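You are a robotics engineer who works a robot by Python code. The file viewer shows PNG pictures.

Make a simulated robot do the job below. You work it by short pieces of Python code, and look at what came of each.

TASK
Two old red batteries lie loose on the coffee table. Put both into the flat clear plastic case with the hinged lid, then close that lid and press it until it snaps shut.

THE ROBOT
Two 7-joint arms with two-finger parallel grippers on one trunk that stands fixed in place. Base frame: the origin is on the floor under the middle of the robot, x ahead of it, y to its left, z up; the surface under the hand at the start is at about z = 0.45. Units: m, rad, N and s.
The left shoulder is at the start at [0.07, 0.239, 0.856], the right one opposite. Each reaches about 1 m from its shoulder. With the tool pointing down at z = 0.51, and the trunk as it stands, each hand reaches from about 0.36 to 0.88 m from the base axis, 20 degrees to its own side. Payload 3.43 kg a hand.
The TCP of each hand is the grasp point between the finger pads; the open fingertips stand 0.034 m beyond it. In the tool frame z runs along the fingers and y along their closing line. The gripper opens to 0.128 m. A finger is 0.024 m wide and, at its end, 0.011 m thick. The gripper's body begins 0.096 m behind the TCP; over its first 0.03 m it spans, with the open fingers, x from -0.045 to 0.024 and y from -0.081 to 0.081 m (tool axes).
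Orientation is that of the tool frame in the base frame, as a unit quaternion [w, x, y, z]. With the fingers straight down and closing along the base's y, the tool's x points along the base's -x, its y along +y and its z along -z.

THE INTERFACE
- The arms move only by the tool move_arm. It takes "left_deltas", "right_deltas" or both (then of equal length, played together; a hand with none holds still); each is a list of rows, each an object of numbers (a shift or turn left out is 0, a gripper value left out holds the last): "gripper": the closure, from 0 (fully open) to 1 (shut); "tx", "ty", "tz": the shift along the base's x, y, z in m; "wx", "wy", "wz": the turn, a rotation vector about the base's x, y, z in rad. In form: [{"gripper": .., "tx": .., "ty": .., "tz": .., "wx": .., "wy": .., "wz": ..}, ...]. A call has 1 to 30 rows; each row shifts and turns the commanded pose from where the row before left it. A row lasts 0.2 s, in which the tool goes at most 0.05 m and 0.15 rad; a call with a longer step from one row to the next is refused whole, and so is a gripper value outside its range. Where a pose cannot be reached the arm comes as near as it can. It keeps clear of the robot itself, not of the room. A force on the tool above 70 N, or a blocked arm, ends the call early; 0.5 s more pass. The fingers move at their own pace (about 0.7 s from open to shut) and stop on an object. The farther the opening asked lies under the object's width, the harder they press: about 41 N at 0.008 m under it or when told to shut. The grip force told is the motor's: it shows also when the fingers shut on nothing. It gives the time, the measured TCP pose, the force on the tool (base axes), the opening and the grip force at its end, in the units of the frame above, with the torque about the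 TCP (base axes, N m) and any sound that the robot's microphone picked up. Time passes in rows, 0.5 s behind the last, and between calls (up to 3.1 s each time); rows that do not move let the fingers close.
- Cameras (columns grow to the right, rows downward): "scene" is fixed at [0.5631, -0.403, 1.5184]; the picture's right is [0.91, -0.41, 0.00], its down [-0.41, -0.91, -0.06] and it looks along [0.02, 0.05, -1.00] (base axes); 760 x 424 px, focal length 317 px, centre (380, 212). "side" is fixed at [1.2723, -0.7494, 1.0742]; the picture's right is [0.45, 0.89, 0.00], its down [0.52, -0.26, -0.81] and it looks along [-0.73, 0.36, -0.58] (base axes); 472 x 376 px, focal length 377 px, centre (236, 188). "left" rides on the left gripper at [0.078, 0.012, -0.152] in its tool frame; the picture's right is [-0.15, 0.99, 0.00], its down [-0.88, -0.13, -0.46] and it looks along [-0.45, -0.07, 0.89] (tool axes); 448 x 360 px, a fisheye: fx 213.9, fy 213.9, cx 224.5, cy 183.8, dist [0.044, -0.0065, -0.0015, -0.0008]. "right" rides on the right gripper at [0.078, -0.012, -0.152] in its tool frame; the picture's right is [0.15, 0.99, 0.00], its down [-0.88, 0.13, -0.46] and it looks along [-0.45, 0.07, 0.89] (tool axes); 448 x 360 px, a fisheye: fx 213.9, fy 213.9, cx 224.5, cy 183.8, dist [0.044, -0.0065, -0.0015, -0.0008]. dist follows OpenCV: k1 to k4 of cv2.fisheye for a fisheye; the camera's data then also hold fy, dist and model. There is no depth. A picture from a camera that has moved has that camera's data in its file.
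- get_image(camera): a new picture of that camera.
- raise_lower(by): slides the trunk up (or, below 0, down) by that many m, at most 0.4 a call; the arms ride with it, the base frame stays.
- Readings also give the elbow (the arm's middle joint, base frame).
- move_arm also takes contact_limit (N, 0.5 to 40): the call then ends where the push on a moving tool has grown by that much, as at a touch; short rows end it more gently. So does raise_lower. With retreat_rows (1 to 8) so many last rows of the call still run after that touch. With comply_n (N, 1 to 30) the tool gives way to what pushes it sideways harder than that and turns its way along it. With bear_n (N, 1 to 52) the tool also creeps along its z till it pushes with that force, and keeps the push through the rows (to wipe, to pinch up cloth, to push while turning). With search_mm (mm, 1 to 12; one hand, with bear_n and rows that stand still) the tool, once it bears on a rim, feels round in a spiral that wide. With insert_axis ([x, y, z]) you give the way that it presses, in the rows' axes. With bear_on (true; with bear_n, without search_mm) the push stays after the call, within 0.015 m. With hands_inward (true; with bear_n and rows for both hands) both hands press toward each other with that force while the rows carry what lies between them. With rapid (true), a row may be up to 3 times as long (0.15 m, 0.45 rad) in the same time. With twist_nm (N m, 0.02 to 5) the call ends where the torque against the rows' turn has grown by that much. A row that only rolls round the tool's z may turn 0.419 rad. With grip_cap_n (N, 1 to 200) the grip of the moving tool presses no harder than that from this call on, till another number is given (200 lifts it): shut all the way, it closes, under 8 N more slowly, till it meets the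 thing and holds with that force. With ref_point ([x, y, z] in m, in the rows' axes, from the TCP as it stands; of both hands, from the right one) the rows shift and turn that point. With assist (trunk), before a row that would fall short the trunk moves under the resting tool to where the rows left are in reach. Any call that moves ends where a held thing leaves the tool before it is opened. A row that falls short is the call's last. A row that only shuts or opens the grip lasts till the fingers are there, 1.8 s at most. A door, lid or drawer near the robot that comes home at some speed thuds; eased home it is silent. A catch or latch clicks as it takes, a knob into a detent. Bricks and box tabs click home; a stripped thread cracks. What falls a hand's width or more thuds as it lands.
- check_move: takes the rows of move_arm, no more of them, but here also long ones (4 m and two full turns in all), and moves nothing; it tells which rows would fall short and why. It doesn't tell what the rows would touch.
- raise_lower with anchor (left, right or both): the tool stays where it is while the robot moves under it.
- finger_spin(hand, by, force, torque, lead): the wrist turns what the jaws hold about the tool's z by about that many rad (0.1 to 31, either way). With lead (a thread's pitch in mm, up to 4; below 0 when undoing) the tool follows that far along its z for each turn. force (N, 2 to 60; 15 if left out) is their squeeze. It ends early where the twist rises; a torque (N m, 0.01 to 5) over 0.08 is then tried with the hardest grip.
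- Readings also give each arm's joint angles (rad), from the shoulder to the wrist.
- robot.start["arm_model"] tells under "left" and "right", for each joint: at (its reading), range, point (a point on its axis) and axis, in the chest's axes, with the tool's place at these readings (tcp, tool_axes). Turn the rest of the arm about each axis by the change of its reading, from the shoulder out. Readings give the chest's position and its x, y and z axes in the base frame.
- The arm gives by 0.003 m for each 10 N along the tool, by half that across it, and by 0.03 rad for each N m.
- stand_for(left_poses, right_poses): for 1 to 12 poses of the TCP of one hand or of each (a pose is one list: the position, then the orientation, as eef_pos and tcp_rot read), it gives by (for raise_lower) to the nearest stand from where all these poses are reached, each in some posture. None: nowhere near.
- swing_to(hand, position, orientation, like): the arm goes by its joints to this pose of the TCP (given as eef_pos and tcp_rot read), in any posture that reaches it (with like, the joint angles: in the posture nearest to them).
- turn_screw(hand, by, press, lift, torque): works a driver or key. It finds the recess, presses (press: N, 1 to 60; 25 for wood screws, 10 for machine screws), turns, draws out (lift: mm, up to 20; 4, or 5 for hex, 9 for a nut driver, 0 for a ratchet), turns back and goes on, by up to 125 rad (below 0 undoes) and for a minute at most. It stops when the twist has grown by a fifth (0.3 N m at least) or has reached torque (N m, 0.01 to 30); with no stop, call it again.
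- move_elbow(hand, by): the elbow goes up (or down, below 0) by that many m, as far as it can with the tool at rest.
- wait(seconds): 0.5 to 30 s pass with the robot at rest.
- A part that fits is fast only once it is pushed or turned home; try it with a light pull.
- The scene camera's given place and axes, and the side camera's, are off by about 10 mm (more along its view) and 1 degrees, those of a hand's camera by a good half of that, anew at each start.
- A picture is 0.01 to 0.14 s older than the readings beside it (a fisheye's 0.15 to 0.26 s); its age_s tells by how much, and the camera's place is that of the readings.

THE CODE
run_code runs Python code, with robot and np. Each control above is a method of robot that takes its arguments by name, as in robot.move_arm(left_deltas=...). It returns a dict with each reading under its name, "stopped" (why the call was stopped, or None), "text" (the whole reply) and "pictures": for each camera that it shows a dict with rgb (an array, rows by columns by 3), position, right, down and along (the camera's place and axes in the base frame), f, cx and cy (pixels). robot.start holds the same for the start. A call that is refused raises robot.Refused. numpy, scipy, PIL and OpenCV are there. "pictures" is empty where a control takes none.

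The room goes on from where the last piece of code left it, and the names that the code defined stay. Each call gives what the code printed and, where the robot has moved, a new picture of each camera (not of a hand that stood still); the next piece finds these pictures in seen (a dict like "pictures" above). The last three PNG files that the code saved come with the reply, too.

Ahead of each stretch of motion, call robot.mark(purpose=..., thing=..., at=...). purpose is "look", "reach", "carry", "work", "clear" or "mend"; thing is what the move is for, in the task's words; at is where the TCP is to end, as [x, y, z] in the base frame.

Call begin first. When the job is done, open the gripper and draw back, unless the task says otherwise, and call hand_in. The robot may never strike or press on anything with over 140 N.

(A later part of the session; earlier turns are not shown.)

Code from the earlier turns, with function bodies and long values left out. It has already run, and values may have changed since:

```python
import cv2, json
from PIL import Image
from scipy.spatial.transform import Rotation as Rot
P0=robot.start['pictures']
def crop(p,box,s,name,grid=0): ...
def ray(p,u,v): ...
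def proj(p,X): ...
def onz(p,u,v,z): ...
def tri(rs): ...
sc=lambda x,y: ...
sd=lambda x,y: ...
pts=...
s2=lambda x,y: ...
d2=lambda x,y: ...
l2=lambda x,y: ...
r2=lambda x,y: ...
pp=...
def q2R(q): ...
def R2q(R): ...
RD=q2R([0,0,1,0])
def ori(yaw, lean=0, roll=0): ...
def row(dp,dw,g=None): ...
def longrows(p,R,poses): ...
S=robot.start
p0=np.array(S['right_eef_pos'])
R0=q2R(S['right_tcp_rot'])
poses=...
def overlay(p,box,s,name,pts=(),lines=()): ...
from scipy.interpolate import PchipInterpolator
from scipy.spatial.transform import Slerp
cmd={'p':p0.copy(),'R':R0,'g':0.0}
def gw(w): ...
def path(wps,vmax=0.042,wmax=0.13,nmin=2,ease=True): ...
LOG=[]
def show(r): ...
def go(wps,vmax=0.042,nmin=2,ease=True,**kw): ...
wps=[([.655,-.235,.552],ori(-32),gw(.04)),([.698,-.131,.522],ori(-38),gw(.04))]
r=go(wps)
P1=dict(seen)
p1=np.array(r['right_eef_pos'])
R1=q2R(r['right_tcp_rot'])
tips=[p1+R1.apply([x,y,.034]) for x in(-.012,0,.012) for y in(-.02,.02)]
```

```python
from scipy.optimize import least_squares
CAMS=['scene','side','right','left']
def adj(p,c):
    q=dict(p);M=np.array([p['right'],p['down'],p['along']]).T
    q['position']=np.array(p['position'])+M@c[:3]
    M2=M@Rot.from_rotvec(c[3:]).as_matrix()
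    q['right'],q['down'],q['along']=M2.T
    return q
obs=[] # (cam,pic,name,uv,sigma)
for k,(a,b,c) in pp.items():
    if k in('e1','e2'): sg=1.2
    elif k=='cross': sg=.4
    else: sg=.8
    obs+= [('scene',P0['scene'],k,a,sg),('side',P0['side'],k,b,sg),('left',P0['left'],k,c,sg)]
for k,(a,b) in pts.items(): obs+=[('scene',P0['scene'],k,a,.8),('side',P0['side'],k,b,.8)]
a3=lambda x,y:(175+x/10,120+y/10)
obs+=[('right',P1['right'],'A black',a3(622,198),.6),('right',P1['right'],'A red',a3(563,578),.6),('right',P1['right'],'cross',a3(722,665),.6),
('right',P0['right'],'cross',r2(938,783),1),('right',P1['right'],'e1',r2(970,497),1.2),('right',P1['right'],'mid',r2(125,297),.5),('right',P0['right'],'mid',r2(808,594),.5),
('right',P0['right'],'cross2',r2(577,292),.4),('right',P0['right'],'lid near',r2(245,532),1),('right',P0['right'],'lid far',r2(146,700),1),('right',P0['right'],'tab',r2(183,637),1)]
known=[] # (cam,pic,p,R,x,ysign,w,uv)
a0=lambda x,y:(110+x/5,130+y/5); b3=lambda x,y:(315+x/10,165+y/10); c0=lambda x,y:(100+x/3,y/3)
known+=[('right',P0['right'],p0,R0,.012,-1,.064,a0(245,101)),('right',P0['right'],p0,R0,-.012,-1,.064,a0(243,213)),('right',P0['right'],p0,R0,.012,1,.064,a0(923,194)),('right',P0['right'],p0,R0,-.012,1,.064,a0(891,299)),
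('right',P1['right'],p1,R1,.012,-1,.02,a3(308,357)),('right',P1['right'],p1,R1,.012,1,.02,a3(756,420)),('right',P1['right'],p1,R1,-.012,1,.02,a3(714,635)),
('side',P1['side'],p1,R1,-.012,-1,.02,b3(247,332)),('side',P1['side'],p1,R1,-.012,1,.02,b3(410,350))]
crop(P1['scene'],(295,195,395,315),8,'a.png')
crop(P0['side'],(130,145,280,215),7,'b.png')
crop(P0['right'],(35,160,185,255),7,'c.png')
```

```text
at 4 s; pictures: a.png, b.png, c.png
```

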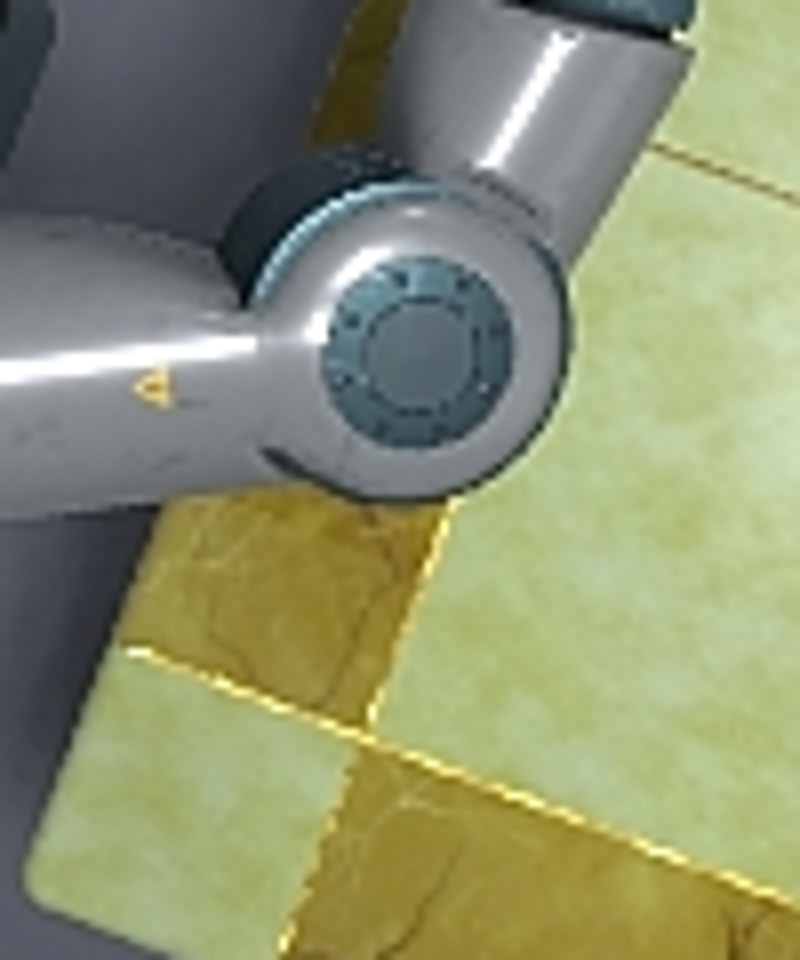

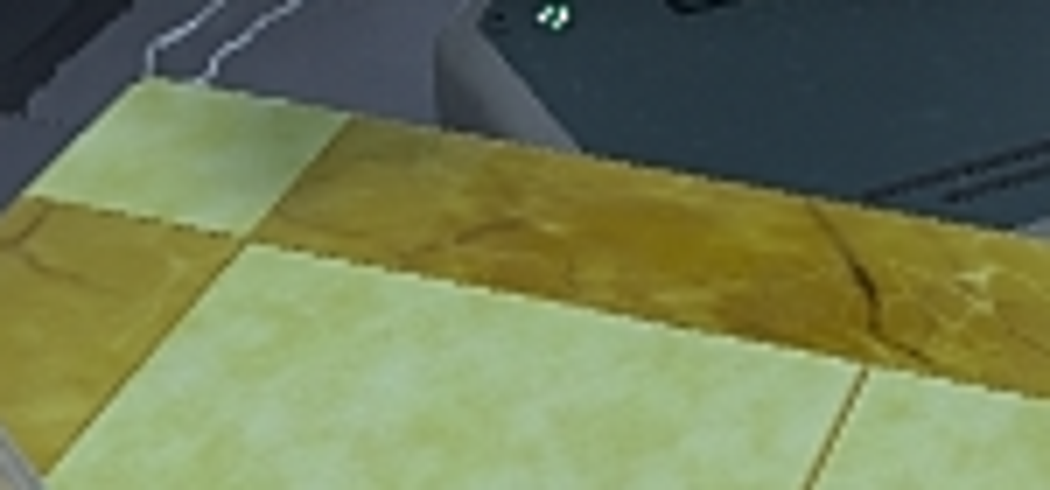

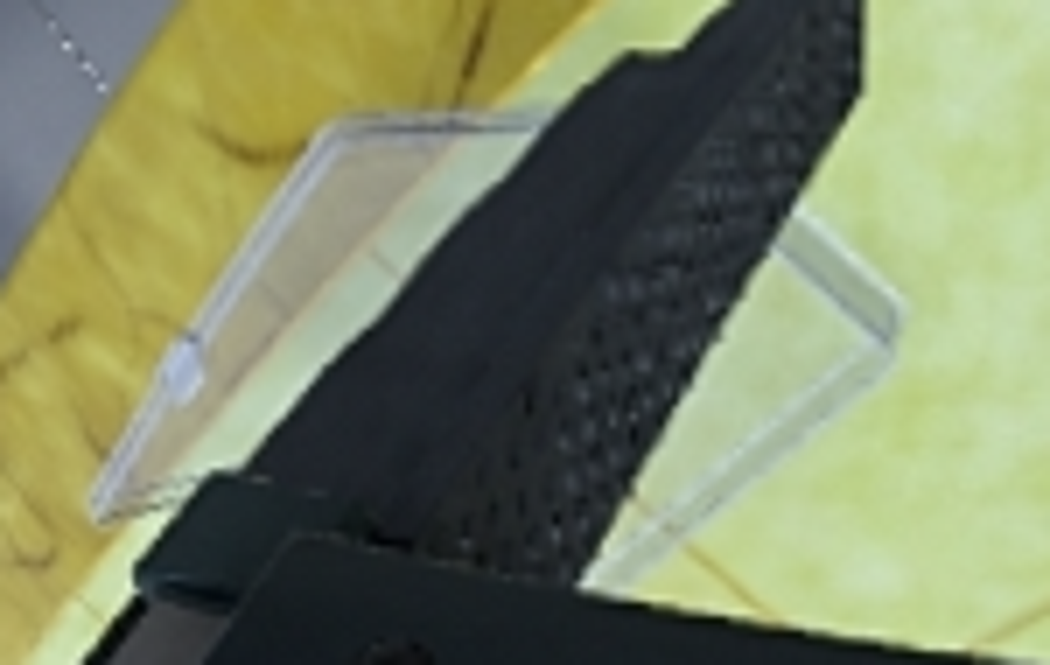

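```python
obs+=[('scene',P1['scene'],'cross2',(295+364/8,195+736/8),.4),('side',P0['side'],'cross2',(130+243/7,145+239/7),.4),('side',P0['side'],'mid',(130+868/7,145+363/7),.5),
('right',P0['right'],'rim near-left',(35+897/7,160+345/7),1)]
def bundle():
    global C,X,zt
    names=sorted({o[2] for o in obs})
    X0=[tri([ray(o[1],*o[3]) for o in obs if o[2]==n])[0] for n in names]
    def res(v):
        c=v[:24].reshape(4,6);zt,off=v[24:26];X=dict(zip(names,v[26:].reshape(-1,3)));out=[]
        for cam,p,n,uv,sg in obs: out+=list((proj(adj(p,c[CAMS.index(cam)]),X[n])-uv)/sg)
        for cam,p,pt,R,x,ys,w,uv in known: out+=list((proj(adj(p,c[CAMS.index(cam)]),pt+R.apply([x,ys*(w+off),.034]))-uv)/.7)
        for i in range(4):
            k=1 if i<2 else .55
            out+=list(c[i]/(k*np.array([.008,.008,.014,.013,.013,.013])))
        for n in names:
            if n in('cross','cross2','mid','e1','e2') or n.startswith('t_'): out.append((X[n][2]-zt)/.0007)
            if n[:2] in('A ','B '): out.append((X[n][2]-zt-.0052)/.001)
        out+=[(zt-.45)/.005,off/.002]
        return np.array(out)
    s=least_squares(res,np.r_[np.zeros(24),.45,0,np.ravel(X0)],loss='soft_l1',x_scale=.01)
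    v=s.x;C=dict(zip(CAMS,v[:24].reshape(4,6)));zt=v[24];X=dict(zip(names,v[26:].reshape(-1,3)))
    sd_=np.sqrt(np.diag(np.linalg.inv(s.jac.T@s.jac)))
    print('rms',np.sqrt(np.mean(s.fun**2)),'zt',zt,sd_[24],'off',v[25]);print(C)
    for n in names: print(n,X[n])
bundle()
for b in 'AB':
    d=X[b+' red']-X[b+' black'];print(b,(X[b+' red']+X[b+' black'])/2,np.linalg.norm(d),np.degrees(np.arctan(d[1]/d[0])))
```

```text
rms 5.685964239429571 zt 0.4496737296922578 0.001422070284547997 off 0.0015395698764281514
{'scene': array([-0.0005, -0.0003, -0.0109, -0.0039, -0.0123, -0.0056]), 'side': array([-0.    ,  0.0007, -0.006 ,  0.0086,  0.002 , -0.0029]), 'right': array([-0.0036, -0.0015, -0.0007,  0.0012,  0.0114, -0.0058]), 'left': array([ 0.0014,  0.0029,  0.0146, -0.0016,  0.0032, -0.0022])}
A black [ 0.6842 -0.1107  0.4552]
A red [ 0.7202 -0.1377  0.4554]
B black [ 0.8431 -0.0879  0.4549]
B red [ 0.8013 -0.1024  0.4548]
bot far-left [ 0.7591 -0.707   0.449 ]
bot far-right [ 0.6929 -0.7839  0.4508]
cross [ 0.7427 -0.1277  0.45  ]
cross2 [ 0.3485 -0.5228  0.4497]
e1 [ 0.8172 -0.0477  0.4495]
e2 [ 0.6609 -0.0474  0.4495]
lid far [ 0.6526 -0.8346  0.5729]
lid near [ 0.4861 -0.6916  0.575 ]
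mid [ 0.5386 -0.3234  0.4493]
rim far-left [ 0.7647 -0.7061  0.4774]
rim far-right [ 0.6923 -0.7876  0.4778]
rim near-left [ 0.5962 -0.5609  0.4767]
rim near-right [ 0.527  -0.645   0.4788]
tab [ 0.5713 -0.7617  0.5803]
A [ 0.7022 -0.1242  0.4553] 0.04501577647777666 -36.77373069868731
B [ 0.8222 -0.0951  0.4548] 0.04421776313610585 19.01813500604878
at 4 s; pictures: none, as the robot has not moved
```

```python
for cam,p,n,uv,sg in obs:
    e=proj(adj(p,C[cam]),X[n])-uv
    if np.linalg.norm(e)>1.5: print('resid',cam,n,e)
robot.mark(purpose='reach',thing='first red battery',at=[.7022,-.1242,.485])
r=go([([.7035,-.124,.485],ori(-36.8),None)],vmax=.014,nmin=4)
if r['stopped'] is None and r['right_ft_force'][2]<4:
    r=robot.move_arm(right_deltas=[{'gripper':1.0}],grip_cap_n=20);cmd['g']=1.0;show(r)
```

```text
resid side lid near [-1.7854 -0.1021]
resid right e1 [ 0.25   37.4535]
resid right mid [ 0.0197 32.218 ]
resid right mid [ 0.7122 -1.7183]
4 rows
{'stopped': None, 'time': 5.2, 'right_eef_pos': [0.7008, -0.1248, 0.4855], 'right_tcp_rot': [-0.001, 0.315, 0.949, -0.001], 'right_ft_force': [0.3, -1.5, -0.3], 'right_torque': [0.01, 0.0, -0.01], 'right_width': 0.0399, 'right_gripper_force': 0.1, 'right_joint angles': [1.189, 0.358, -1.243, 1.299, 1.173, -1.644, 1.506], 'right_elbow': [0.455, -0.3601, 0.7121], "right joints allow a turn about the tool's z of": [1.571, -4.538], 'chest position': [0.0048, -0.0001, 0.8562]}
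["right joints allow a turn about the tool's z of: [1.571, -4.538]"]
{'stopped': None, 'time': 6.8, 'right_eef_pos': [0.7007, -0.1239, 0.4842], 'right_tcp_rot': [0.0, 0.315, 0.949, 0.0], 'right_ft_force': [-0.1, 0.2, -0.2], 'right_mean force': [0.08, -0.05, 0.21], 'right_torque': [0.0, 0.02, 0.0], 'right_width': 0.0093, 'right_gripper_force': 21.8, 'right_joint angles': [1.189, 0.358, -1.243, 1.299, 1.171, -1.644, 1.508], 'right_elbow': [0.4548, -0.3588, 0.7125], "right joints allow a turn about the tool's z of": [1.571, -4.538], 'chest position': [0.0048, -0.0001, 0.8562]}
["right joints allow a turn about the tool's z of: [1.571, -4.538]"]
at 7 s; pictures: scene, right, side
```

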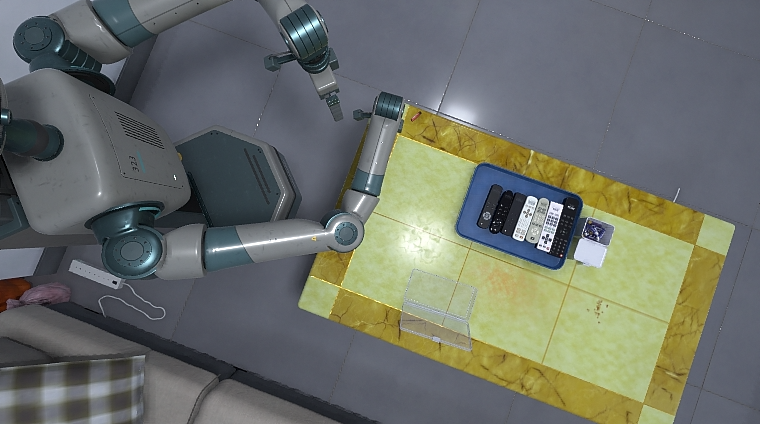

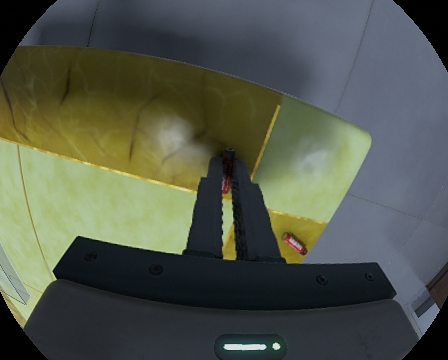

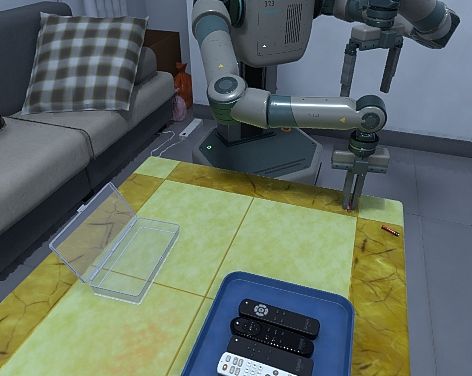

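```python
P2=dict(seen)
obs=[(c,p,n,(uv[0],uv[1]+40),s) if (p is P1['right'] and n in('e1','mid')) else (c,p,n,uv,s) for c,p,n,uv,s in obs]
bundle()
cc=np.mean([X[k] for k in X if k.startswith('rim')],axis=0)
u=X['rim far-left']+X['rim far-right']-X['rim near-left']-X['rim near-right'];u[2]=0;u/=np.linalg.norm(u)
nn=np.array([-u[1],u[0],0]);yawc=np.degrees(np.arctan2(u[1],u[0]));print(cc,yawc)
def cp(a,b,z): q=cc+a*u+b*nn;q[2]=z;return q
wps=[([.702,-.15,.525],ori(-37),None),([.69,-.30,.56],ori(-38),None),([.677,-.58,.56],ori(-40),None),(cp(.03,.005,.54),ori(yawc),None)]
chk=robot.check_move(right_deltas=path(wps)[0])['text'];print(chk)
if 'every row' in chk:
    robot.mark(purpose='carry',thing='first red battery',at=[float(x) for x in cp(.03,.005,.487)])
    r=go(wps)
crop(P2['right'],(200,135,345,270),7,'a.png')
```

```text
rms 0.5555592108874499 zt 0.4514141143573348 0.001315457589587357 off 0.001301332255308937
{'scene': array([-0.0023,  0.0013, -0.0123, -0.003 , -0.01  , -0.0034]), 'side': array([-0.003 , -0.0005, -0.0074,  0.008 ,  0.0043, -0.0021]), 'right': array([-0.0019, -0.0026,  0.    , -0.004 ,  0.0028,  0.0018]), 'left': array([ 0.0011,  0.0036,  0.0131, -0.0032,  0.0022,  0.0003])}
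A black [ 0.6843 -0.1109  0.4569]
A red [ 0.7199 -0.138   0.4569]
B black [ 0.844  -0.0894  0.4565]
B red [ 0.8021 -0.1037  0.4564]
bot far-left [ 0.7586 -0.7085  0.4501]
bot far-right [ 0.6922 -0.7853  0.4519]
cross [ 0.7431 -0.1287  0.4514]
cross2 [ 0.3491 -0.523   0.4514]
e1 [ 0.8206 -0.0509  0.4513]
e2 [ 0.6616 -0.0482  0.4513]
lid far [ 0.6509 -0.8362  0.5736]
lid near [ 0.4847 -0.6927  0.5756]
mid [ 0.5452 -0.3279  0.4516]
rim far-left [ 0.7641 -0.7076  0.4785]
rim far-right [ 0.6915 -0.789   0.4788]
rim near-left [ 0.5961 -0.5624  0.4781]
rim near-right [ 0.5264 -0.6459  0.4797]
tab [ 0.5697 -0.7632  0.5809]
[ 0.6445 -0.6762  0.4788] -40.87802124561014
every row is in reach
15 rows
{'stopped': None, 'time': 10.8, 'right_eef_pos': [0.6685, -0.6924, 0.5399], 'right_tcp_rot': [0.0, 0.351, 0.936, -0.001], 'right_ft_force': [0.6, -0.3, -0.1], 'right_torque': [0.05, 0.0, 0.0], 'right_width': 0.0093, 'right_gripper_force': 22.2, 'right_joint angles': [1.297, 0.894, -1.112, 0.614, 1.272, -1.564, 0.396], 'right_elbow': [0.355, -0.5522, 0.7912], "right joints allow a turn about the tool's z of": [2.618, -3.316], 'chest position': [0.0031, -0.0014, 0.855]}
["right joints allow a turn about the tool's z of: [2.618, -3.316]"]
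at 11 s; pictures: scene, right, side, a.png
```

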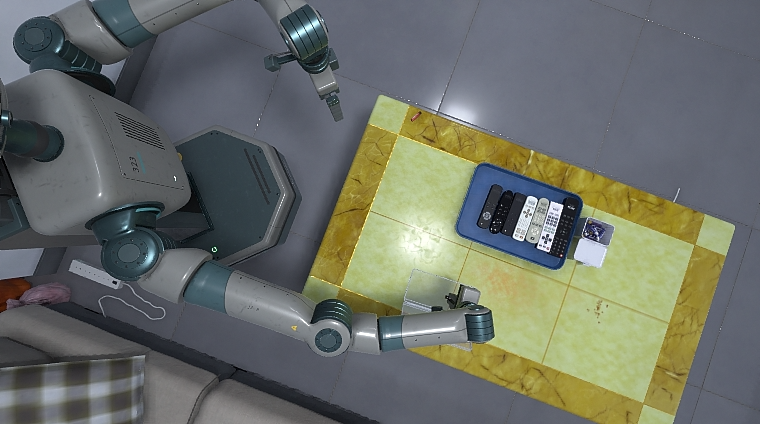

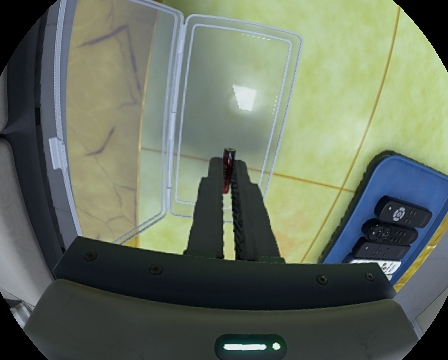

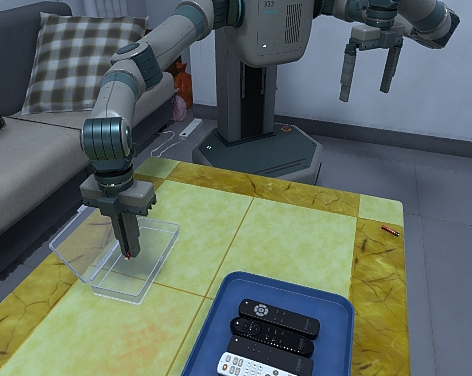

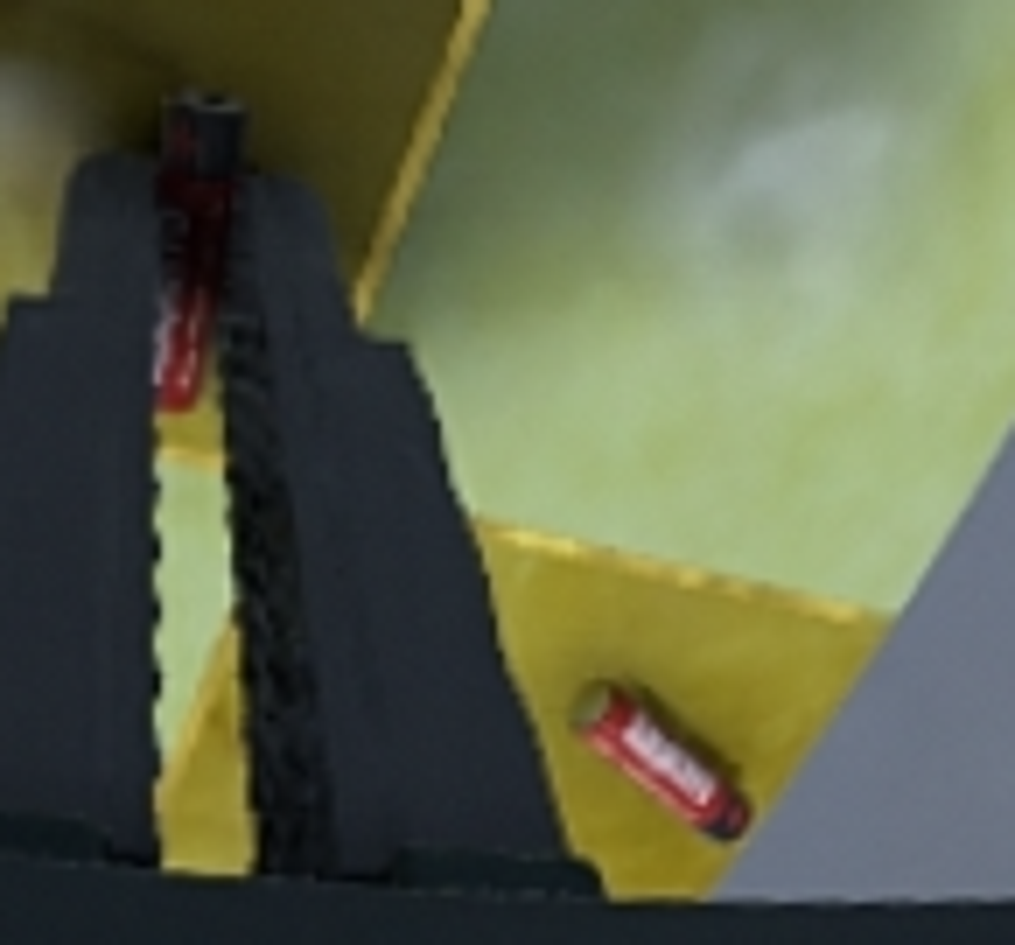

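```python
P3=dict(seen);p3=np.array(r['right_eef_pos']);R3=q2R(r['right_tcp_rot'])
overlay(adj(P3['right'],C['right']),(30,0,330,260),4,'a.png',[X[k] for k in pts])
r=go([(cp(.03,.005,.4875),ori(yawc),None)],vmax=.014,nmin=4,contact_limit=4)
```

```text
5 rows
{'stopped': "stopped in row 5 (right hand): the force on the tool changed by as much as was asked; the commanded pose now lies on the row's line, as far along as the tool got", 'time': 13.9, 'right_eef_pos': [0.6674, -0.6917, 0.488], 'right_tcp_rot': [0.0, 0.351, 0.936, -0.001], 'right_ft_force': [-0.8, 0.6, 0.2], 'right_torque': [0.01, 0.0, 0.01], 'right_width': 0.0093, 'right_gripper_force': 21.7, 'right_joint angles': [1.232, 0.843, -1.093, 0.511, 1.267, -1.478, 0.346], 'right_elbow': [0.3655, -0.5397, 0.7694], "right joints allow a turn about the tool's z of": [2.618, -3.316], 'chest position': [0.0031, -0.0013, 0.855]}
["right joints allow a turn about the tool's z of: [2.618, -3.316]", "stopped in row 5 (right hand): the force on the tool changed by as much as was asked; the commanded pose now lies on the row's line, as far along as the tool got"]
at 14 s; pictures: scene, right, side, a.png
```

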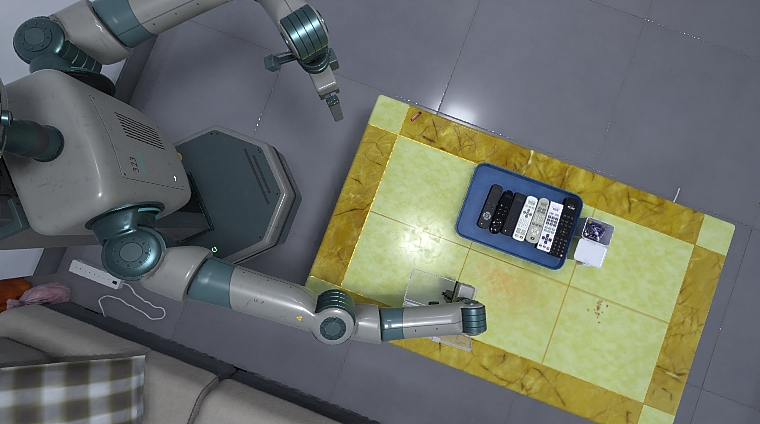

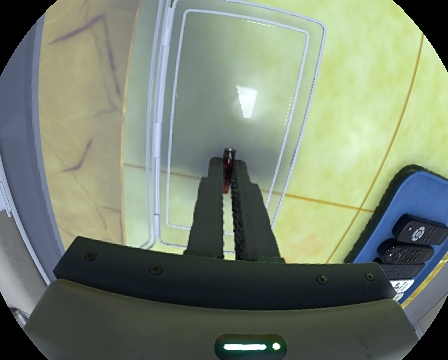

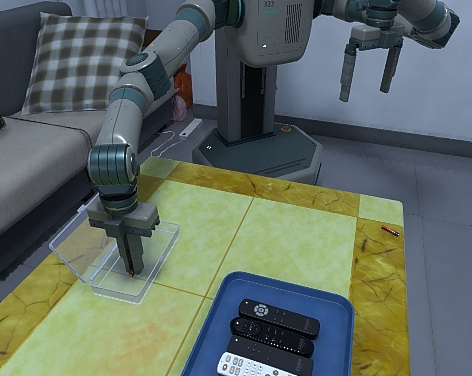

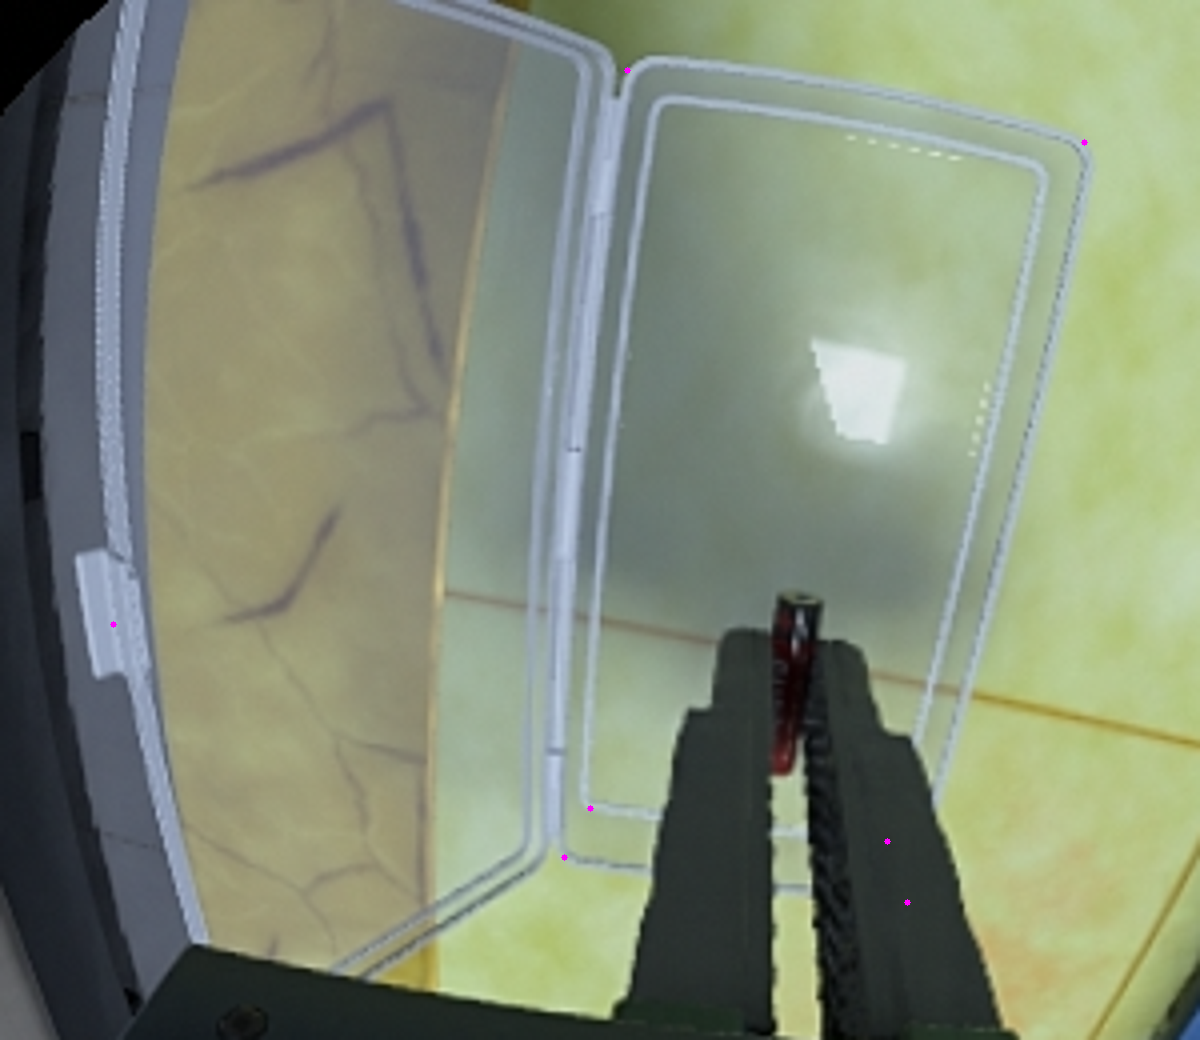

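```python
P4=dict(seen)
pr=adj(P2['right'],C['right'])
b1=onz(pr,200+594/7,135+706/7,.4555);b2=onz(pr,200+735/7,135+824/7,.4555);print(b1,b2,(b1+b2)/2)
B=np.array([.823,-.096,.4525]);RB=ori(19,7);zB=RB.apply([0,0,1])
gB=B-.034*zB;hB=gB-.036*zB
robot.mark(purpose='clear',thing='first red battery',at=[float(x) for x in cp(.03,.012,.54)])
r=robot.move_arm(right_deltas=[{'gripper':gw(.02)},{'gripper':gw(.032)}]);cmd['g']=gw(.032);show(r)
wps=[(cp(.03,.012,.54),ori(yawc),None),([.692,-.59,.565],ori(-32,1),None),([.785,-.20,.553],ori(12,6),gw(.036)),(hB,RB,gw(.036))]
chk=robot.check_move(right_deltas=path(wps)[0])['text'];print(chk)
if 'every row' in chk and r['right_width']>.025:
    robot.mark(purpose='reach',thing='second red battery',at=[float(x) for x in gB])
    r=go(wps)
```

```text
[ 0.8032 -0.1021  0.4555] [ 0.8451 -0.0884  0.4555] [ 0.8241 -0.0952  0.4555]
{'stopped': None, 'time': 15.6, 'right_eef_pos': [0.6669, -0.6915, 0.4881], 'right_tcp_rot': [-0.001, 0.35, 0.937, -0.002], 'right_ft_force': [0.4, 0.2, 0.4], 'right_mean force': [0.01, 0.0, 0.0], 'right_torque': [0.0, -0.02, 0.0], 'right_width': 0.0325, 'right_gripper_force': 0.1, 'right_joint angles': [1.234, 0.841, -1.091, 0.51, 1.267, -1.482, 0.344], 'right_elbow': [0.3633, -0.5395, 0.7694], "right joints allow a turn about the tool's z of": [2.618, -3.316], 'chest position': [0.0031, -0.0014, 0.855]}
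["right joints allow a turn about the tool's z of: [2.618, -3.316]"]
every row is in reach
19 rows
{'stopped': None, 'time': 20.5, 'right_eef_pos': [0.8156, -0.0977, 0.5224], 'right_tcp_rot': [0.06, -0.165, 0.984, 0.012], 'right_ft_force': [0.3, -0.2, -0.6], 'right_torque': [0.01, 0.01, 0.03], 'right_width': 0.0353, 'right_gripper_force': 0.1, 'right_joint angles': [1.323, 0.143, -1.223, 0.782, 1.15, -1.484, 0.257], 'right_elbow': [0.4899, -0.2703, 0.76], "right joints allow a turn about the tool's z of": [2.793, -3.142], 'chest position': [0.0048, 0.0002, 0.8545]}
["right joints allow a turn about the tool's z of: [2.793, -3.142]"]
at 21 s; pictures: scene, right, side
```

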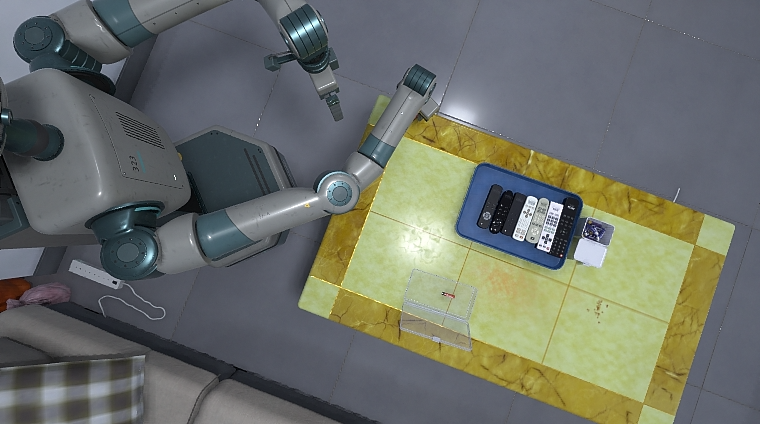

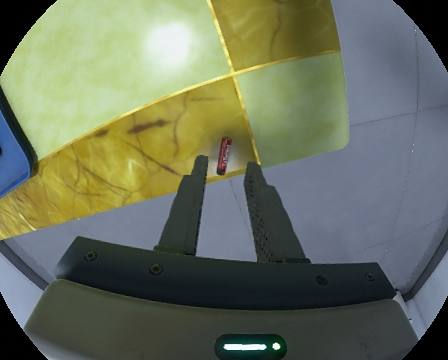

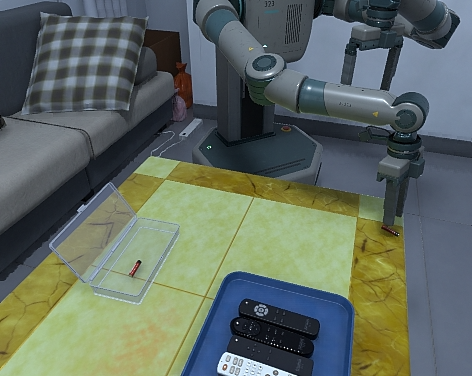

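```python
P5=dict(seen)
pr=adj(P5['right'],C['right'])
overlay(pr,(180,115,270,205),10,'a.png',[X['B red'],X['B black'],[.823,-.096,.4555]])
print(onz(pr,227,138,.4555),onz(pr,221,174,.4555),hB,gB)
```

```text
[ 0.8017 -0.1038  0.4555] [ 0.8436 -0.0895  0.4555] [ 0.8149 -0.0988  0.522 ] [ 0.8191 -0.0973  0.4862]
at 21 s; pictures: a.png
```

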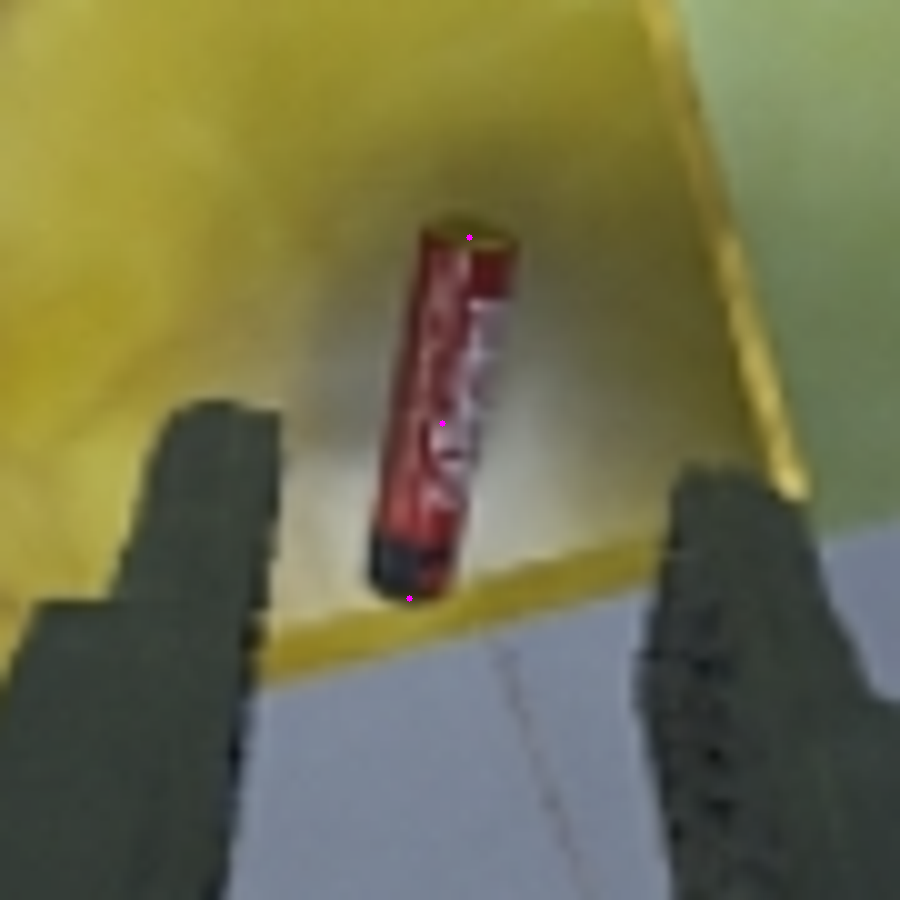

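```python
r=go([(gB+[-.0003,-.001,0],RB,None)],vmax=.014,nmin=4)
if r['stopped'] is None and r['right_ft_force'][2]<4:
    r=robot.move_arm(right_deltas=[{'gripper':1.0}]);cmd['g']=1.0;show(r)
```

```text
4 rows
{'stopped': None, 'time': 21.8, 'right_eef_pos': [0.8199, -0.0991, 0.4868], 'right_tcp_rot': [0.06, -0.165, 0.984, 0.012], 'right_ft_force': [0.0, 0.2, -0.3], 'right_torque': [-0.01, 0.03, 0.0], 'right_width': 0.0353, 'right_gripper_force': 0.0, 'right_joint angles': [1.288, 0.11, -1.223, 0.691, 1.129, -1.422, 0.206], 'right_elbow': [0.4837, -0.2572, 0.7456], "right joints allow a turn about the tool's z of": [2.967, -3.142], 'chest position': [0.0049, 0.0003, 0.8545]}
["right joints allow a turn about the tool's z of: [2.967, -3.142]"]
{'stopped': None, 'time': 23.2, 'right_eef_pos': [0.8196, -0.0992, 0.4869], 'right_tcp_rot': [0.06, -0.165, 0.984, 0.012], 'right_ft_force': [0.7, 1.0, 1.1], 'right_mean force': [-0.16, 0.11, 0.27], 'right_torque': [0.0, 0.0, -0.02], 'right_width': 0.0093, 'right_gripper_force': 19.9, 'right_joint angles': [1.288, 0.11, -1.222, 0.691, 1.129, -1.424, 0.206], 'right_elbow': [0.4837, -0.2572, 0.7456], "right joints allow a turn about the tool's z of": [2.967, -3.142], 'chest position': [0.0047, 0.0003, 0.8546]}
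["right joints allow a turn about the tool's z of: [2.967, -3.142]"]
at 23 s; pictures: scene, right, side
```

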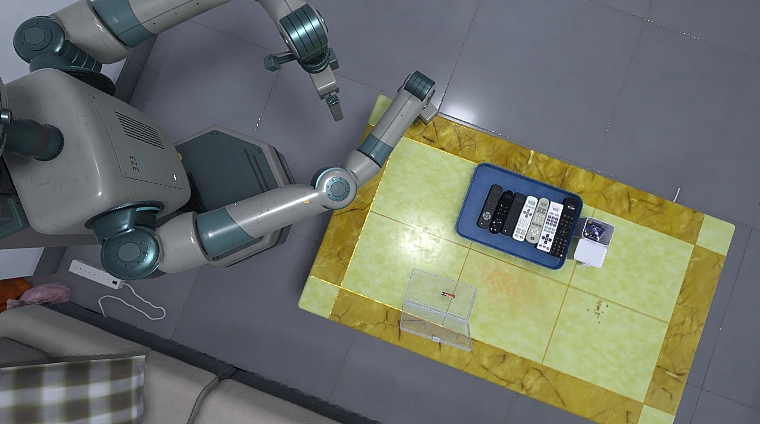

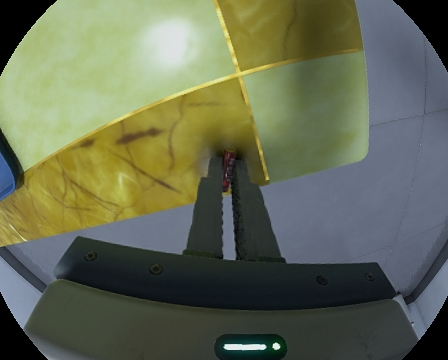

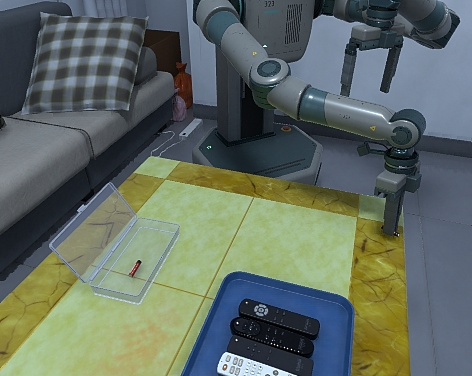

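```python
RC=ori(yawc,7)
wps=[([.808,-.118,.53],ori(17,7),None),([.755,-.27,.562],ori(0,7),None),([.655,-.565,.56],ori(-35,7),None),(cp(-.043,.009,.537),RC,None),(cp(-.043,.005,.502),RC,None)]
chk=robot.check_move(right_deltas=path(wps)[0])['text'];print(chk)
if 'every row' in chk:
    robot.mark(purpose='carry',thing='second red battery',at=[float(x) for x in cp(-.043,.005,.49)])
    r=go(wps)
    if r['stopped'] is None and r['right_width']>.007:
        r=go([(cp(-.043,.005,.489),RC,None)],vmax=.005,nmin=3,contact_limit=4)
```

```text
every row is in reach
17 rows
{'stopped': None, 'time': 27.9, 'right_eef_pos': [0.6172, -0.6451, 0.5025], 'right_tcp_rot': [0.058, 0.346, 0.936, -0.022], 'right_ft_force': [0.2, -1.0, 0.0], 'right_torque': [-0.01, 0.01, -0.02], 'right_width': 0.0093, 'right_gripper_force': 20.3, 'right_joint angles': [1.026, 1.14, -1.049, 1.265, 1.267, -1.431, 0.789], 'right_elbow': [0.2539, -0.6144, 0.762], "right joints allow a turn about the tool's z of": [2.269, -3.665], 'chest position': [0.0032, -0.0024, 0.8552]}
["right joints allow a turn about the tool's z of: [2.269, -3.665]"]
4 rows
{'stopped': None, 'time': 29.1, 'right_eef_pos': [0.6157, -0.6432, 0.4908], 'right_tcp_rot': [0.058, 0.346, 0.936, -0.022], 'right_ft_force': [-0.1, -0.3, 0.6], 'right_torque': [-0.02, 0.0, 0.0], 'right_width': 0.0093, 'right_gripper_force': 20.2, 'right_joint angles': [1.007, 1.133, -1.051, 1.257, 1.264, -1.408, 0.789], 'right_elbow': [0.2527, -0.6171, 0.7562], "right joints allow a turn about the tool's z of": [2.269, -3.665], 'chest position': [0.0032, -0.0024, 0.8552]}
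["right joints allow a turn about the tool's z of: [2.269, -3.665]"]
at 29 s; pictures: scene, right, side
```

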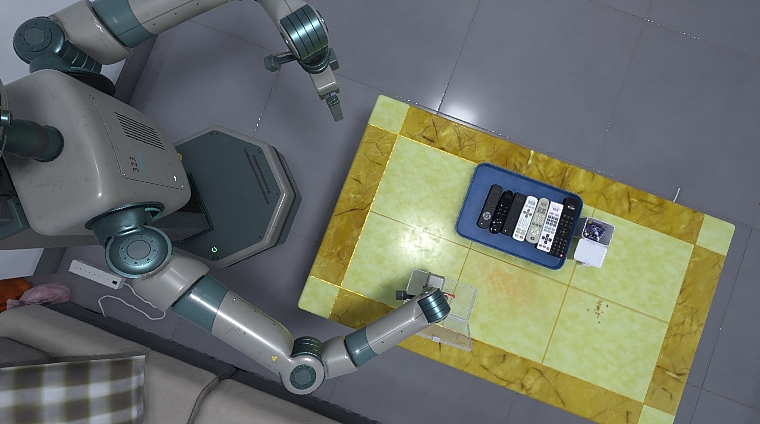

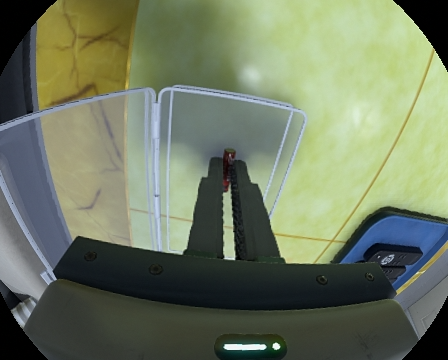

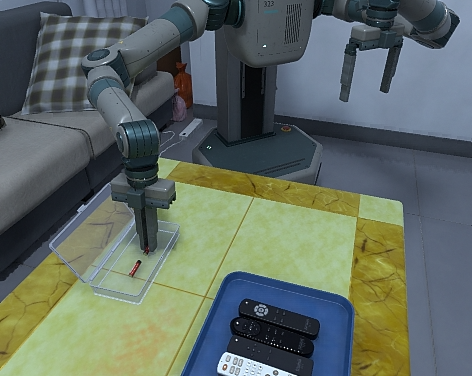

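```python
P6=dict(seen)
def toc(Xp): d=np.array(Xp)-cc;return np.array([d@u,d@nn,Xp[2]])
for k in pts: print(k,toc(X[k]))
pr=adj(P3['right'],C['right']);f3=lambda x,y:(30+x/4,y/4)
for nm,uv,z in [('hinge',(610,110),.48),('hinge',(574,450),.48),('hinge',(556,750),.48),('front',(1085,190),.479),('front',(1020,520),.479),('front',(945,780),.479),('near',(860,90),.479),('far',(620,867),.479)]:
    print(nm,toc(onz(pr,*f3(*uv),z)))
overlay(adj(P6['right'],C['right']),(0,70,320,300),4,'a.png',[X[k] for k in pts])
overlay(adj(P4['right'],C['right']),(0,0,340,280),3,'b.png',[X[k] for k in pts])
overlay(adj(P5['side'],C['side']),(40,175,150,305),9,'c.png',[X[k] for k in pts])
```

```text
rim near-left [-0.1111  0.0544  0.4781]
rim far-left [0.111  0.0545 0.4785]
rim far-right [ 0.1093 -0.0545  0.4788]
rim near-right [-0.1092 -0.0544  0.4797]
lid near [-0.1101 -0.117   0.5756]
lid far [ 0.1095 -0.1168  0.5736]
tab [ 0.0003 -0.1148  0.5809]
bot far-left [0.1074 0.0503 0.4501]
bot far-right [ 0.1074 -0.0513  0.4519]
hinge [-0.0987 -0.057   0.48  ]
hinge [-0.0148 -0.0566  0.48  ]
hinge [ 0.0707 -0.0573  0.48  ]
front [-0.0991  0.0566  0.479 ]
front [-0.0136  0.0578  0.479 ]
front [0.0648 0.0555 0.479 ]
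near [-0.1111 -0.0005  0.479 ]
far [ 0.1099 -0.0367  0.479 ]
at 29 s; pictures: a.png, b.png, c.png
```

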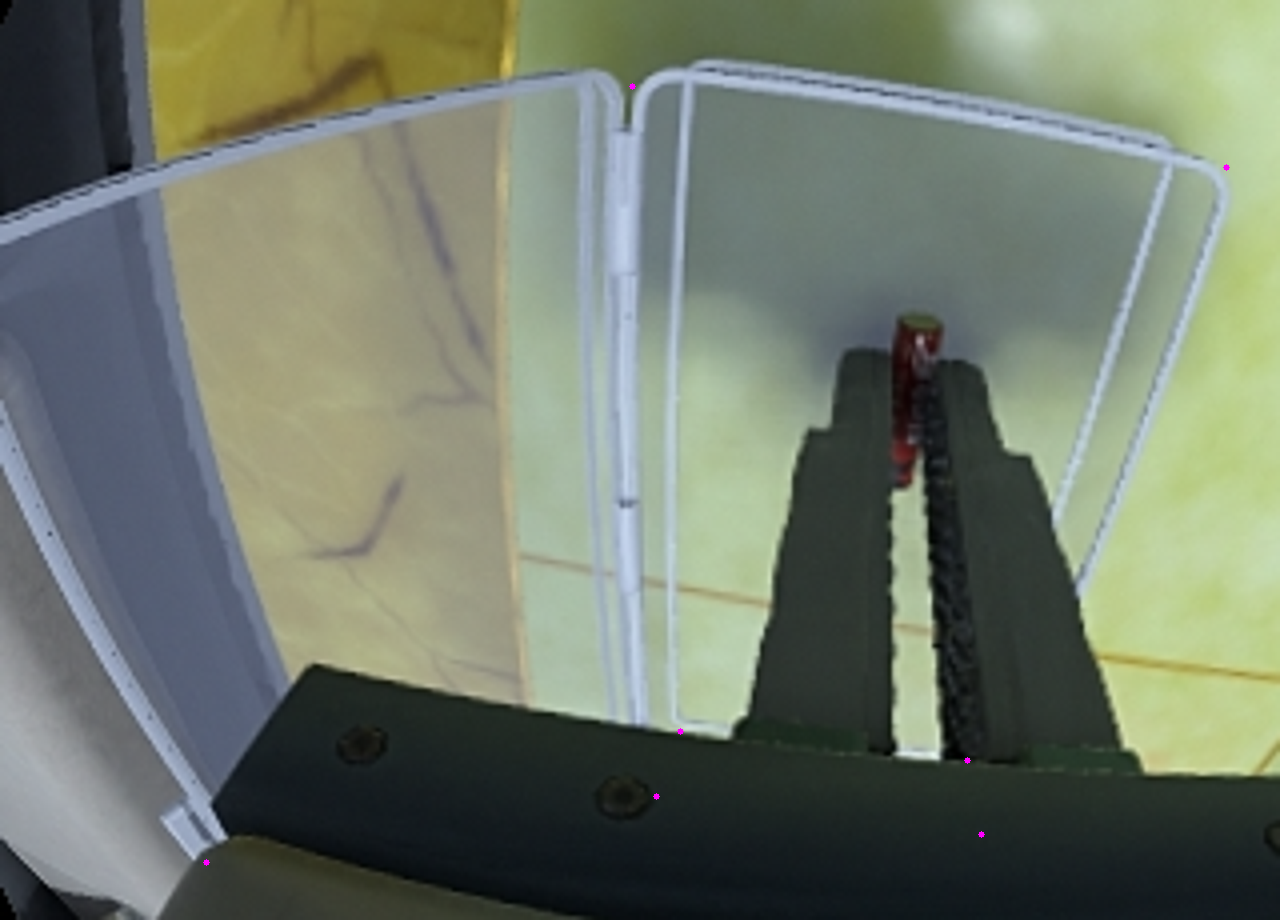

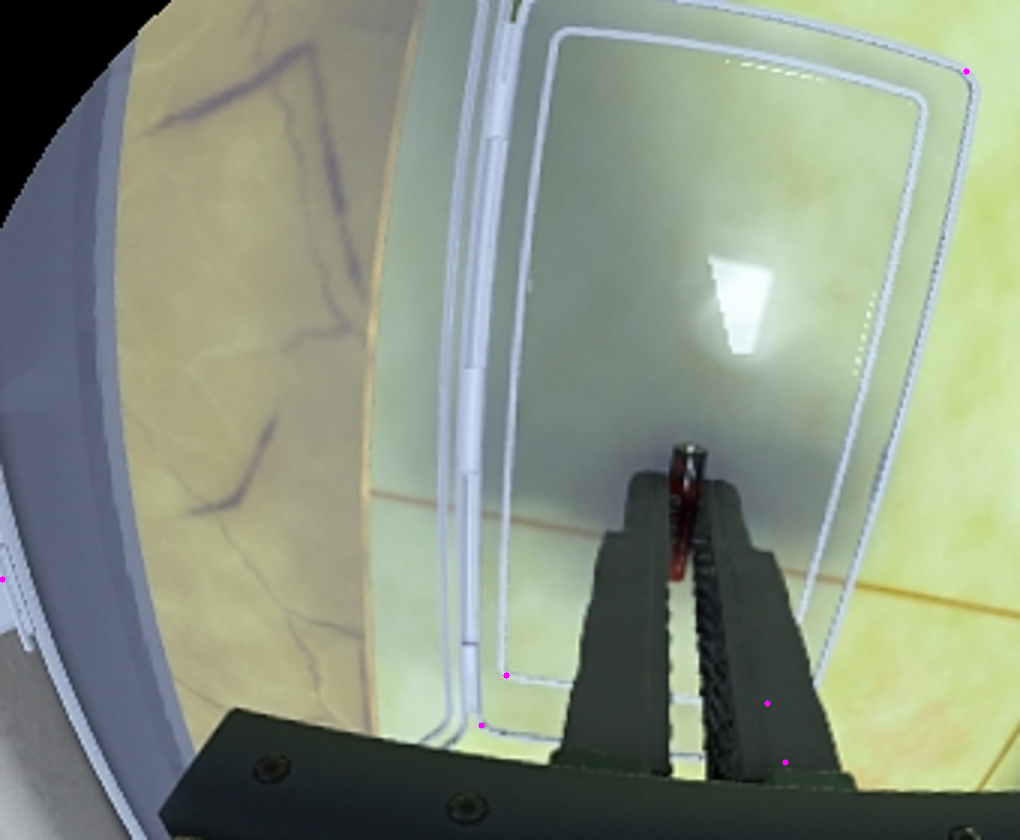

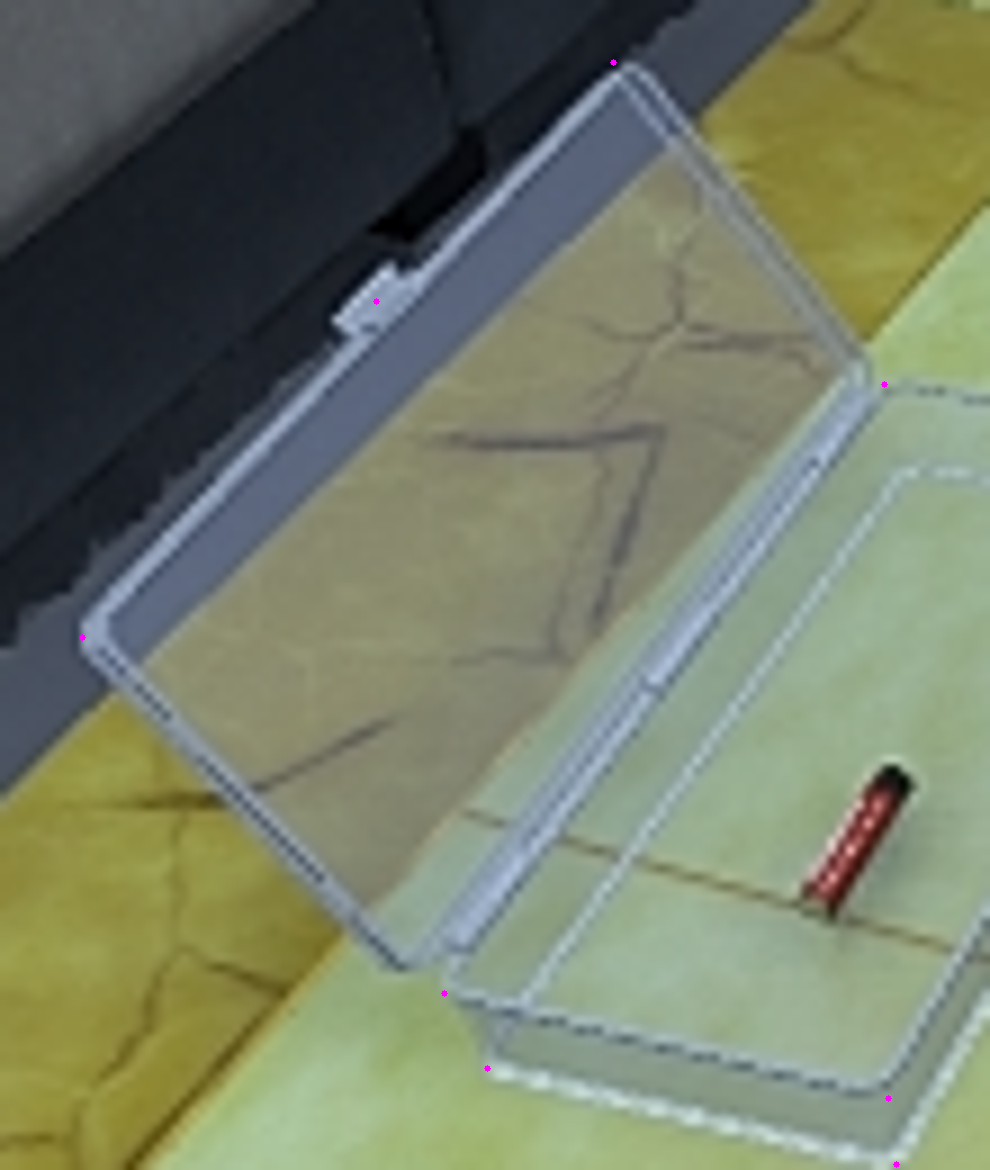

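```python
RV=ori(yawc)
robot.mark(purpose='clear',thing='second red battery',at=[float(x) for x in cp(-.043,0,.55)])
r=robot.move_arm(right_deltas=[{'gripper':gw(.02)},{'gripper':gw(.03)}]);cmd['g']=gw(.03);show(r)
wps=[(cp(-.043,0,.555),ori(yawc,6),gw(.03)),(cp(-.028,-.055,.628),ori(yawc,4),gw(.015)),(cp(-.012,-.118,.645),ori(yawc,2),1.0),(cp(-.002,-.153,.622),RV,1.0),(cp(0,-.148,.588),RV,1.0)]
chk=robot.check_move(right_deltas=path(wps,vmax=.025)[0])['text'];print(chk)
if 'every row' in chk and r['right_width']>.025:
    robot.mark(purpose='reach',thing='hinged lid of the clear plastic case',at=[float(x) for x in wps[-1][0]])
    r=go(wps,vmax=.025);print(toc(r['right_eef_pos']))
```

```text
{'stopped': None, 'time': 30.1, 'right_eef_pos': [0.616, -0.6443, 0.4899], 'right_tcp_rot': [0.058, 0.346, 0.936, -0.021], 'right_ft_force': [-1.2, -0.8, 0.3], 'right_mean force': [0.06, 0.03, 0.07], 'right_torque': [-0.01, 0.02, 0.01], 'right_width': 0.0303, 'right_gripper_force': 0.2, 'right_joint angles': [1.007, 1.133, -1.049, 1.257, 1.264, -1.41, 0.787], 'right_elbow': [0.2538, -0.6189, 0.7584], "right joints allow a turn about the tool's z of": [2.269, -3.665], 'chest position': [0.0032, -0.0024, 0.8552]}
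["right joints allow a turn about the tool's z of: [2.269, -3.665]"]
every row is in reach
14 rows
{'stopped': None, 'time': 33.5, 'right_eef_pos': [0.5484, -0.7879, 0.5884], 'right_tcp_rot': [-0.001, 0.347, 0.938, 0.003], 'right_ft_force': [-0.3, 0.7, 0.4], 'right_torque': [-0.03, 0.02, 0.02], 'right_width': 0.0, 'right_gripper_force': 2.9, 'right_joint angles': [1.203, 1.192, -0.981, 0.843, 1.311, -1.658, 0.309], 'right_elbow': [0.2464, -0.6268, 0.8068], "right joints allow a turn about the tool's z of": [2.618, -3.316], 'chest position': [0.0034, -0.0017, 0.8556]}
["right joints allow a turn about the tool's z of: [2.618, -3.316]"]
[ 0.0004 -0.1474  0.5884]
at 33 s; pictures: scene, right, side
```

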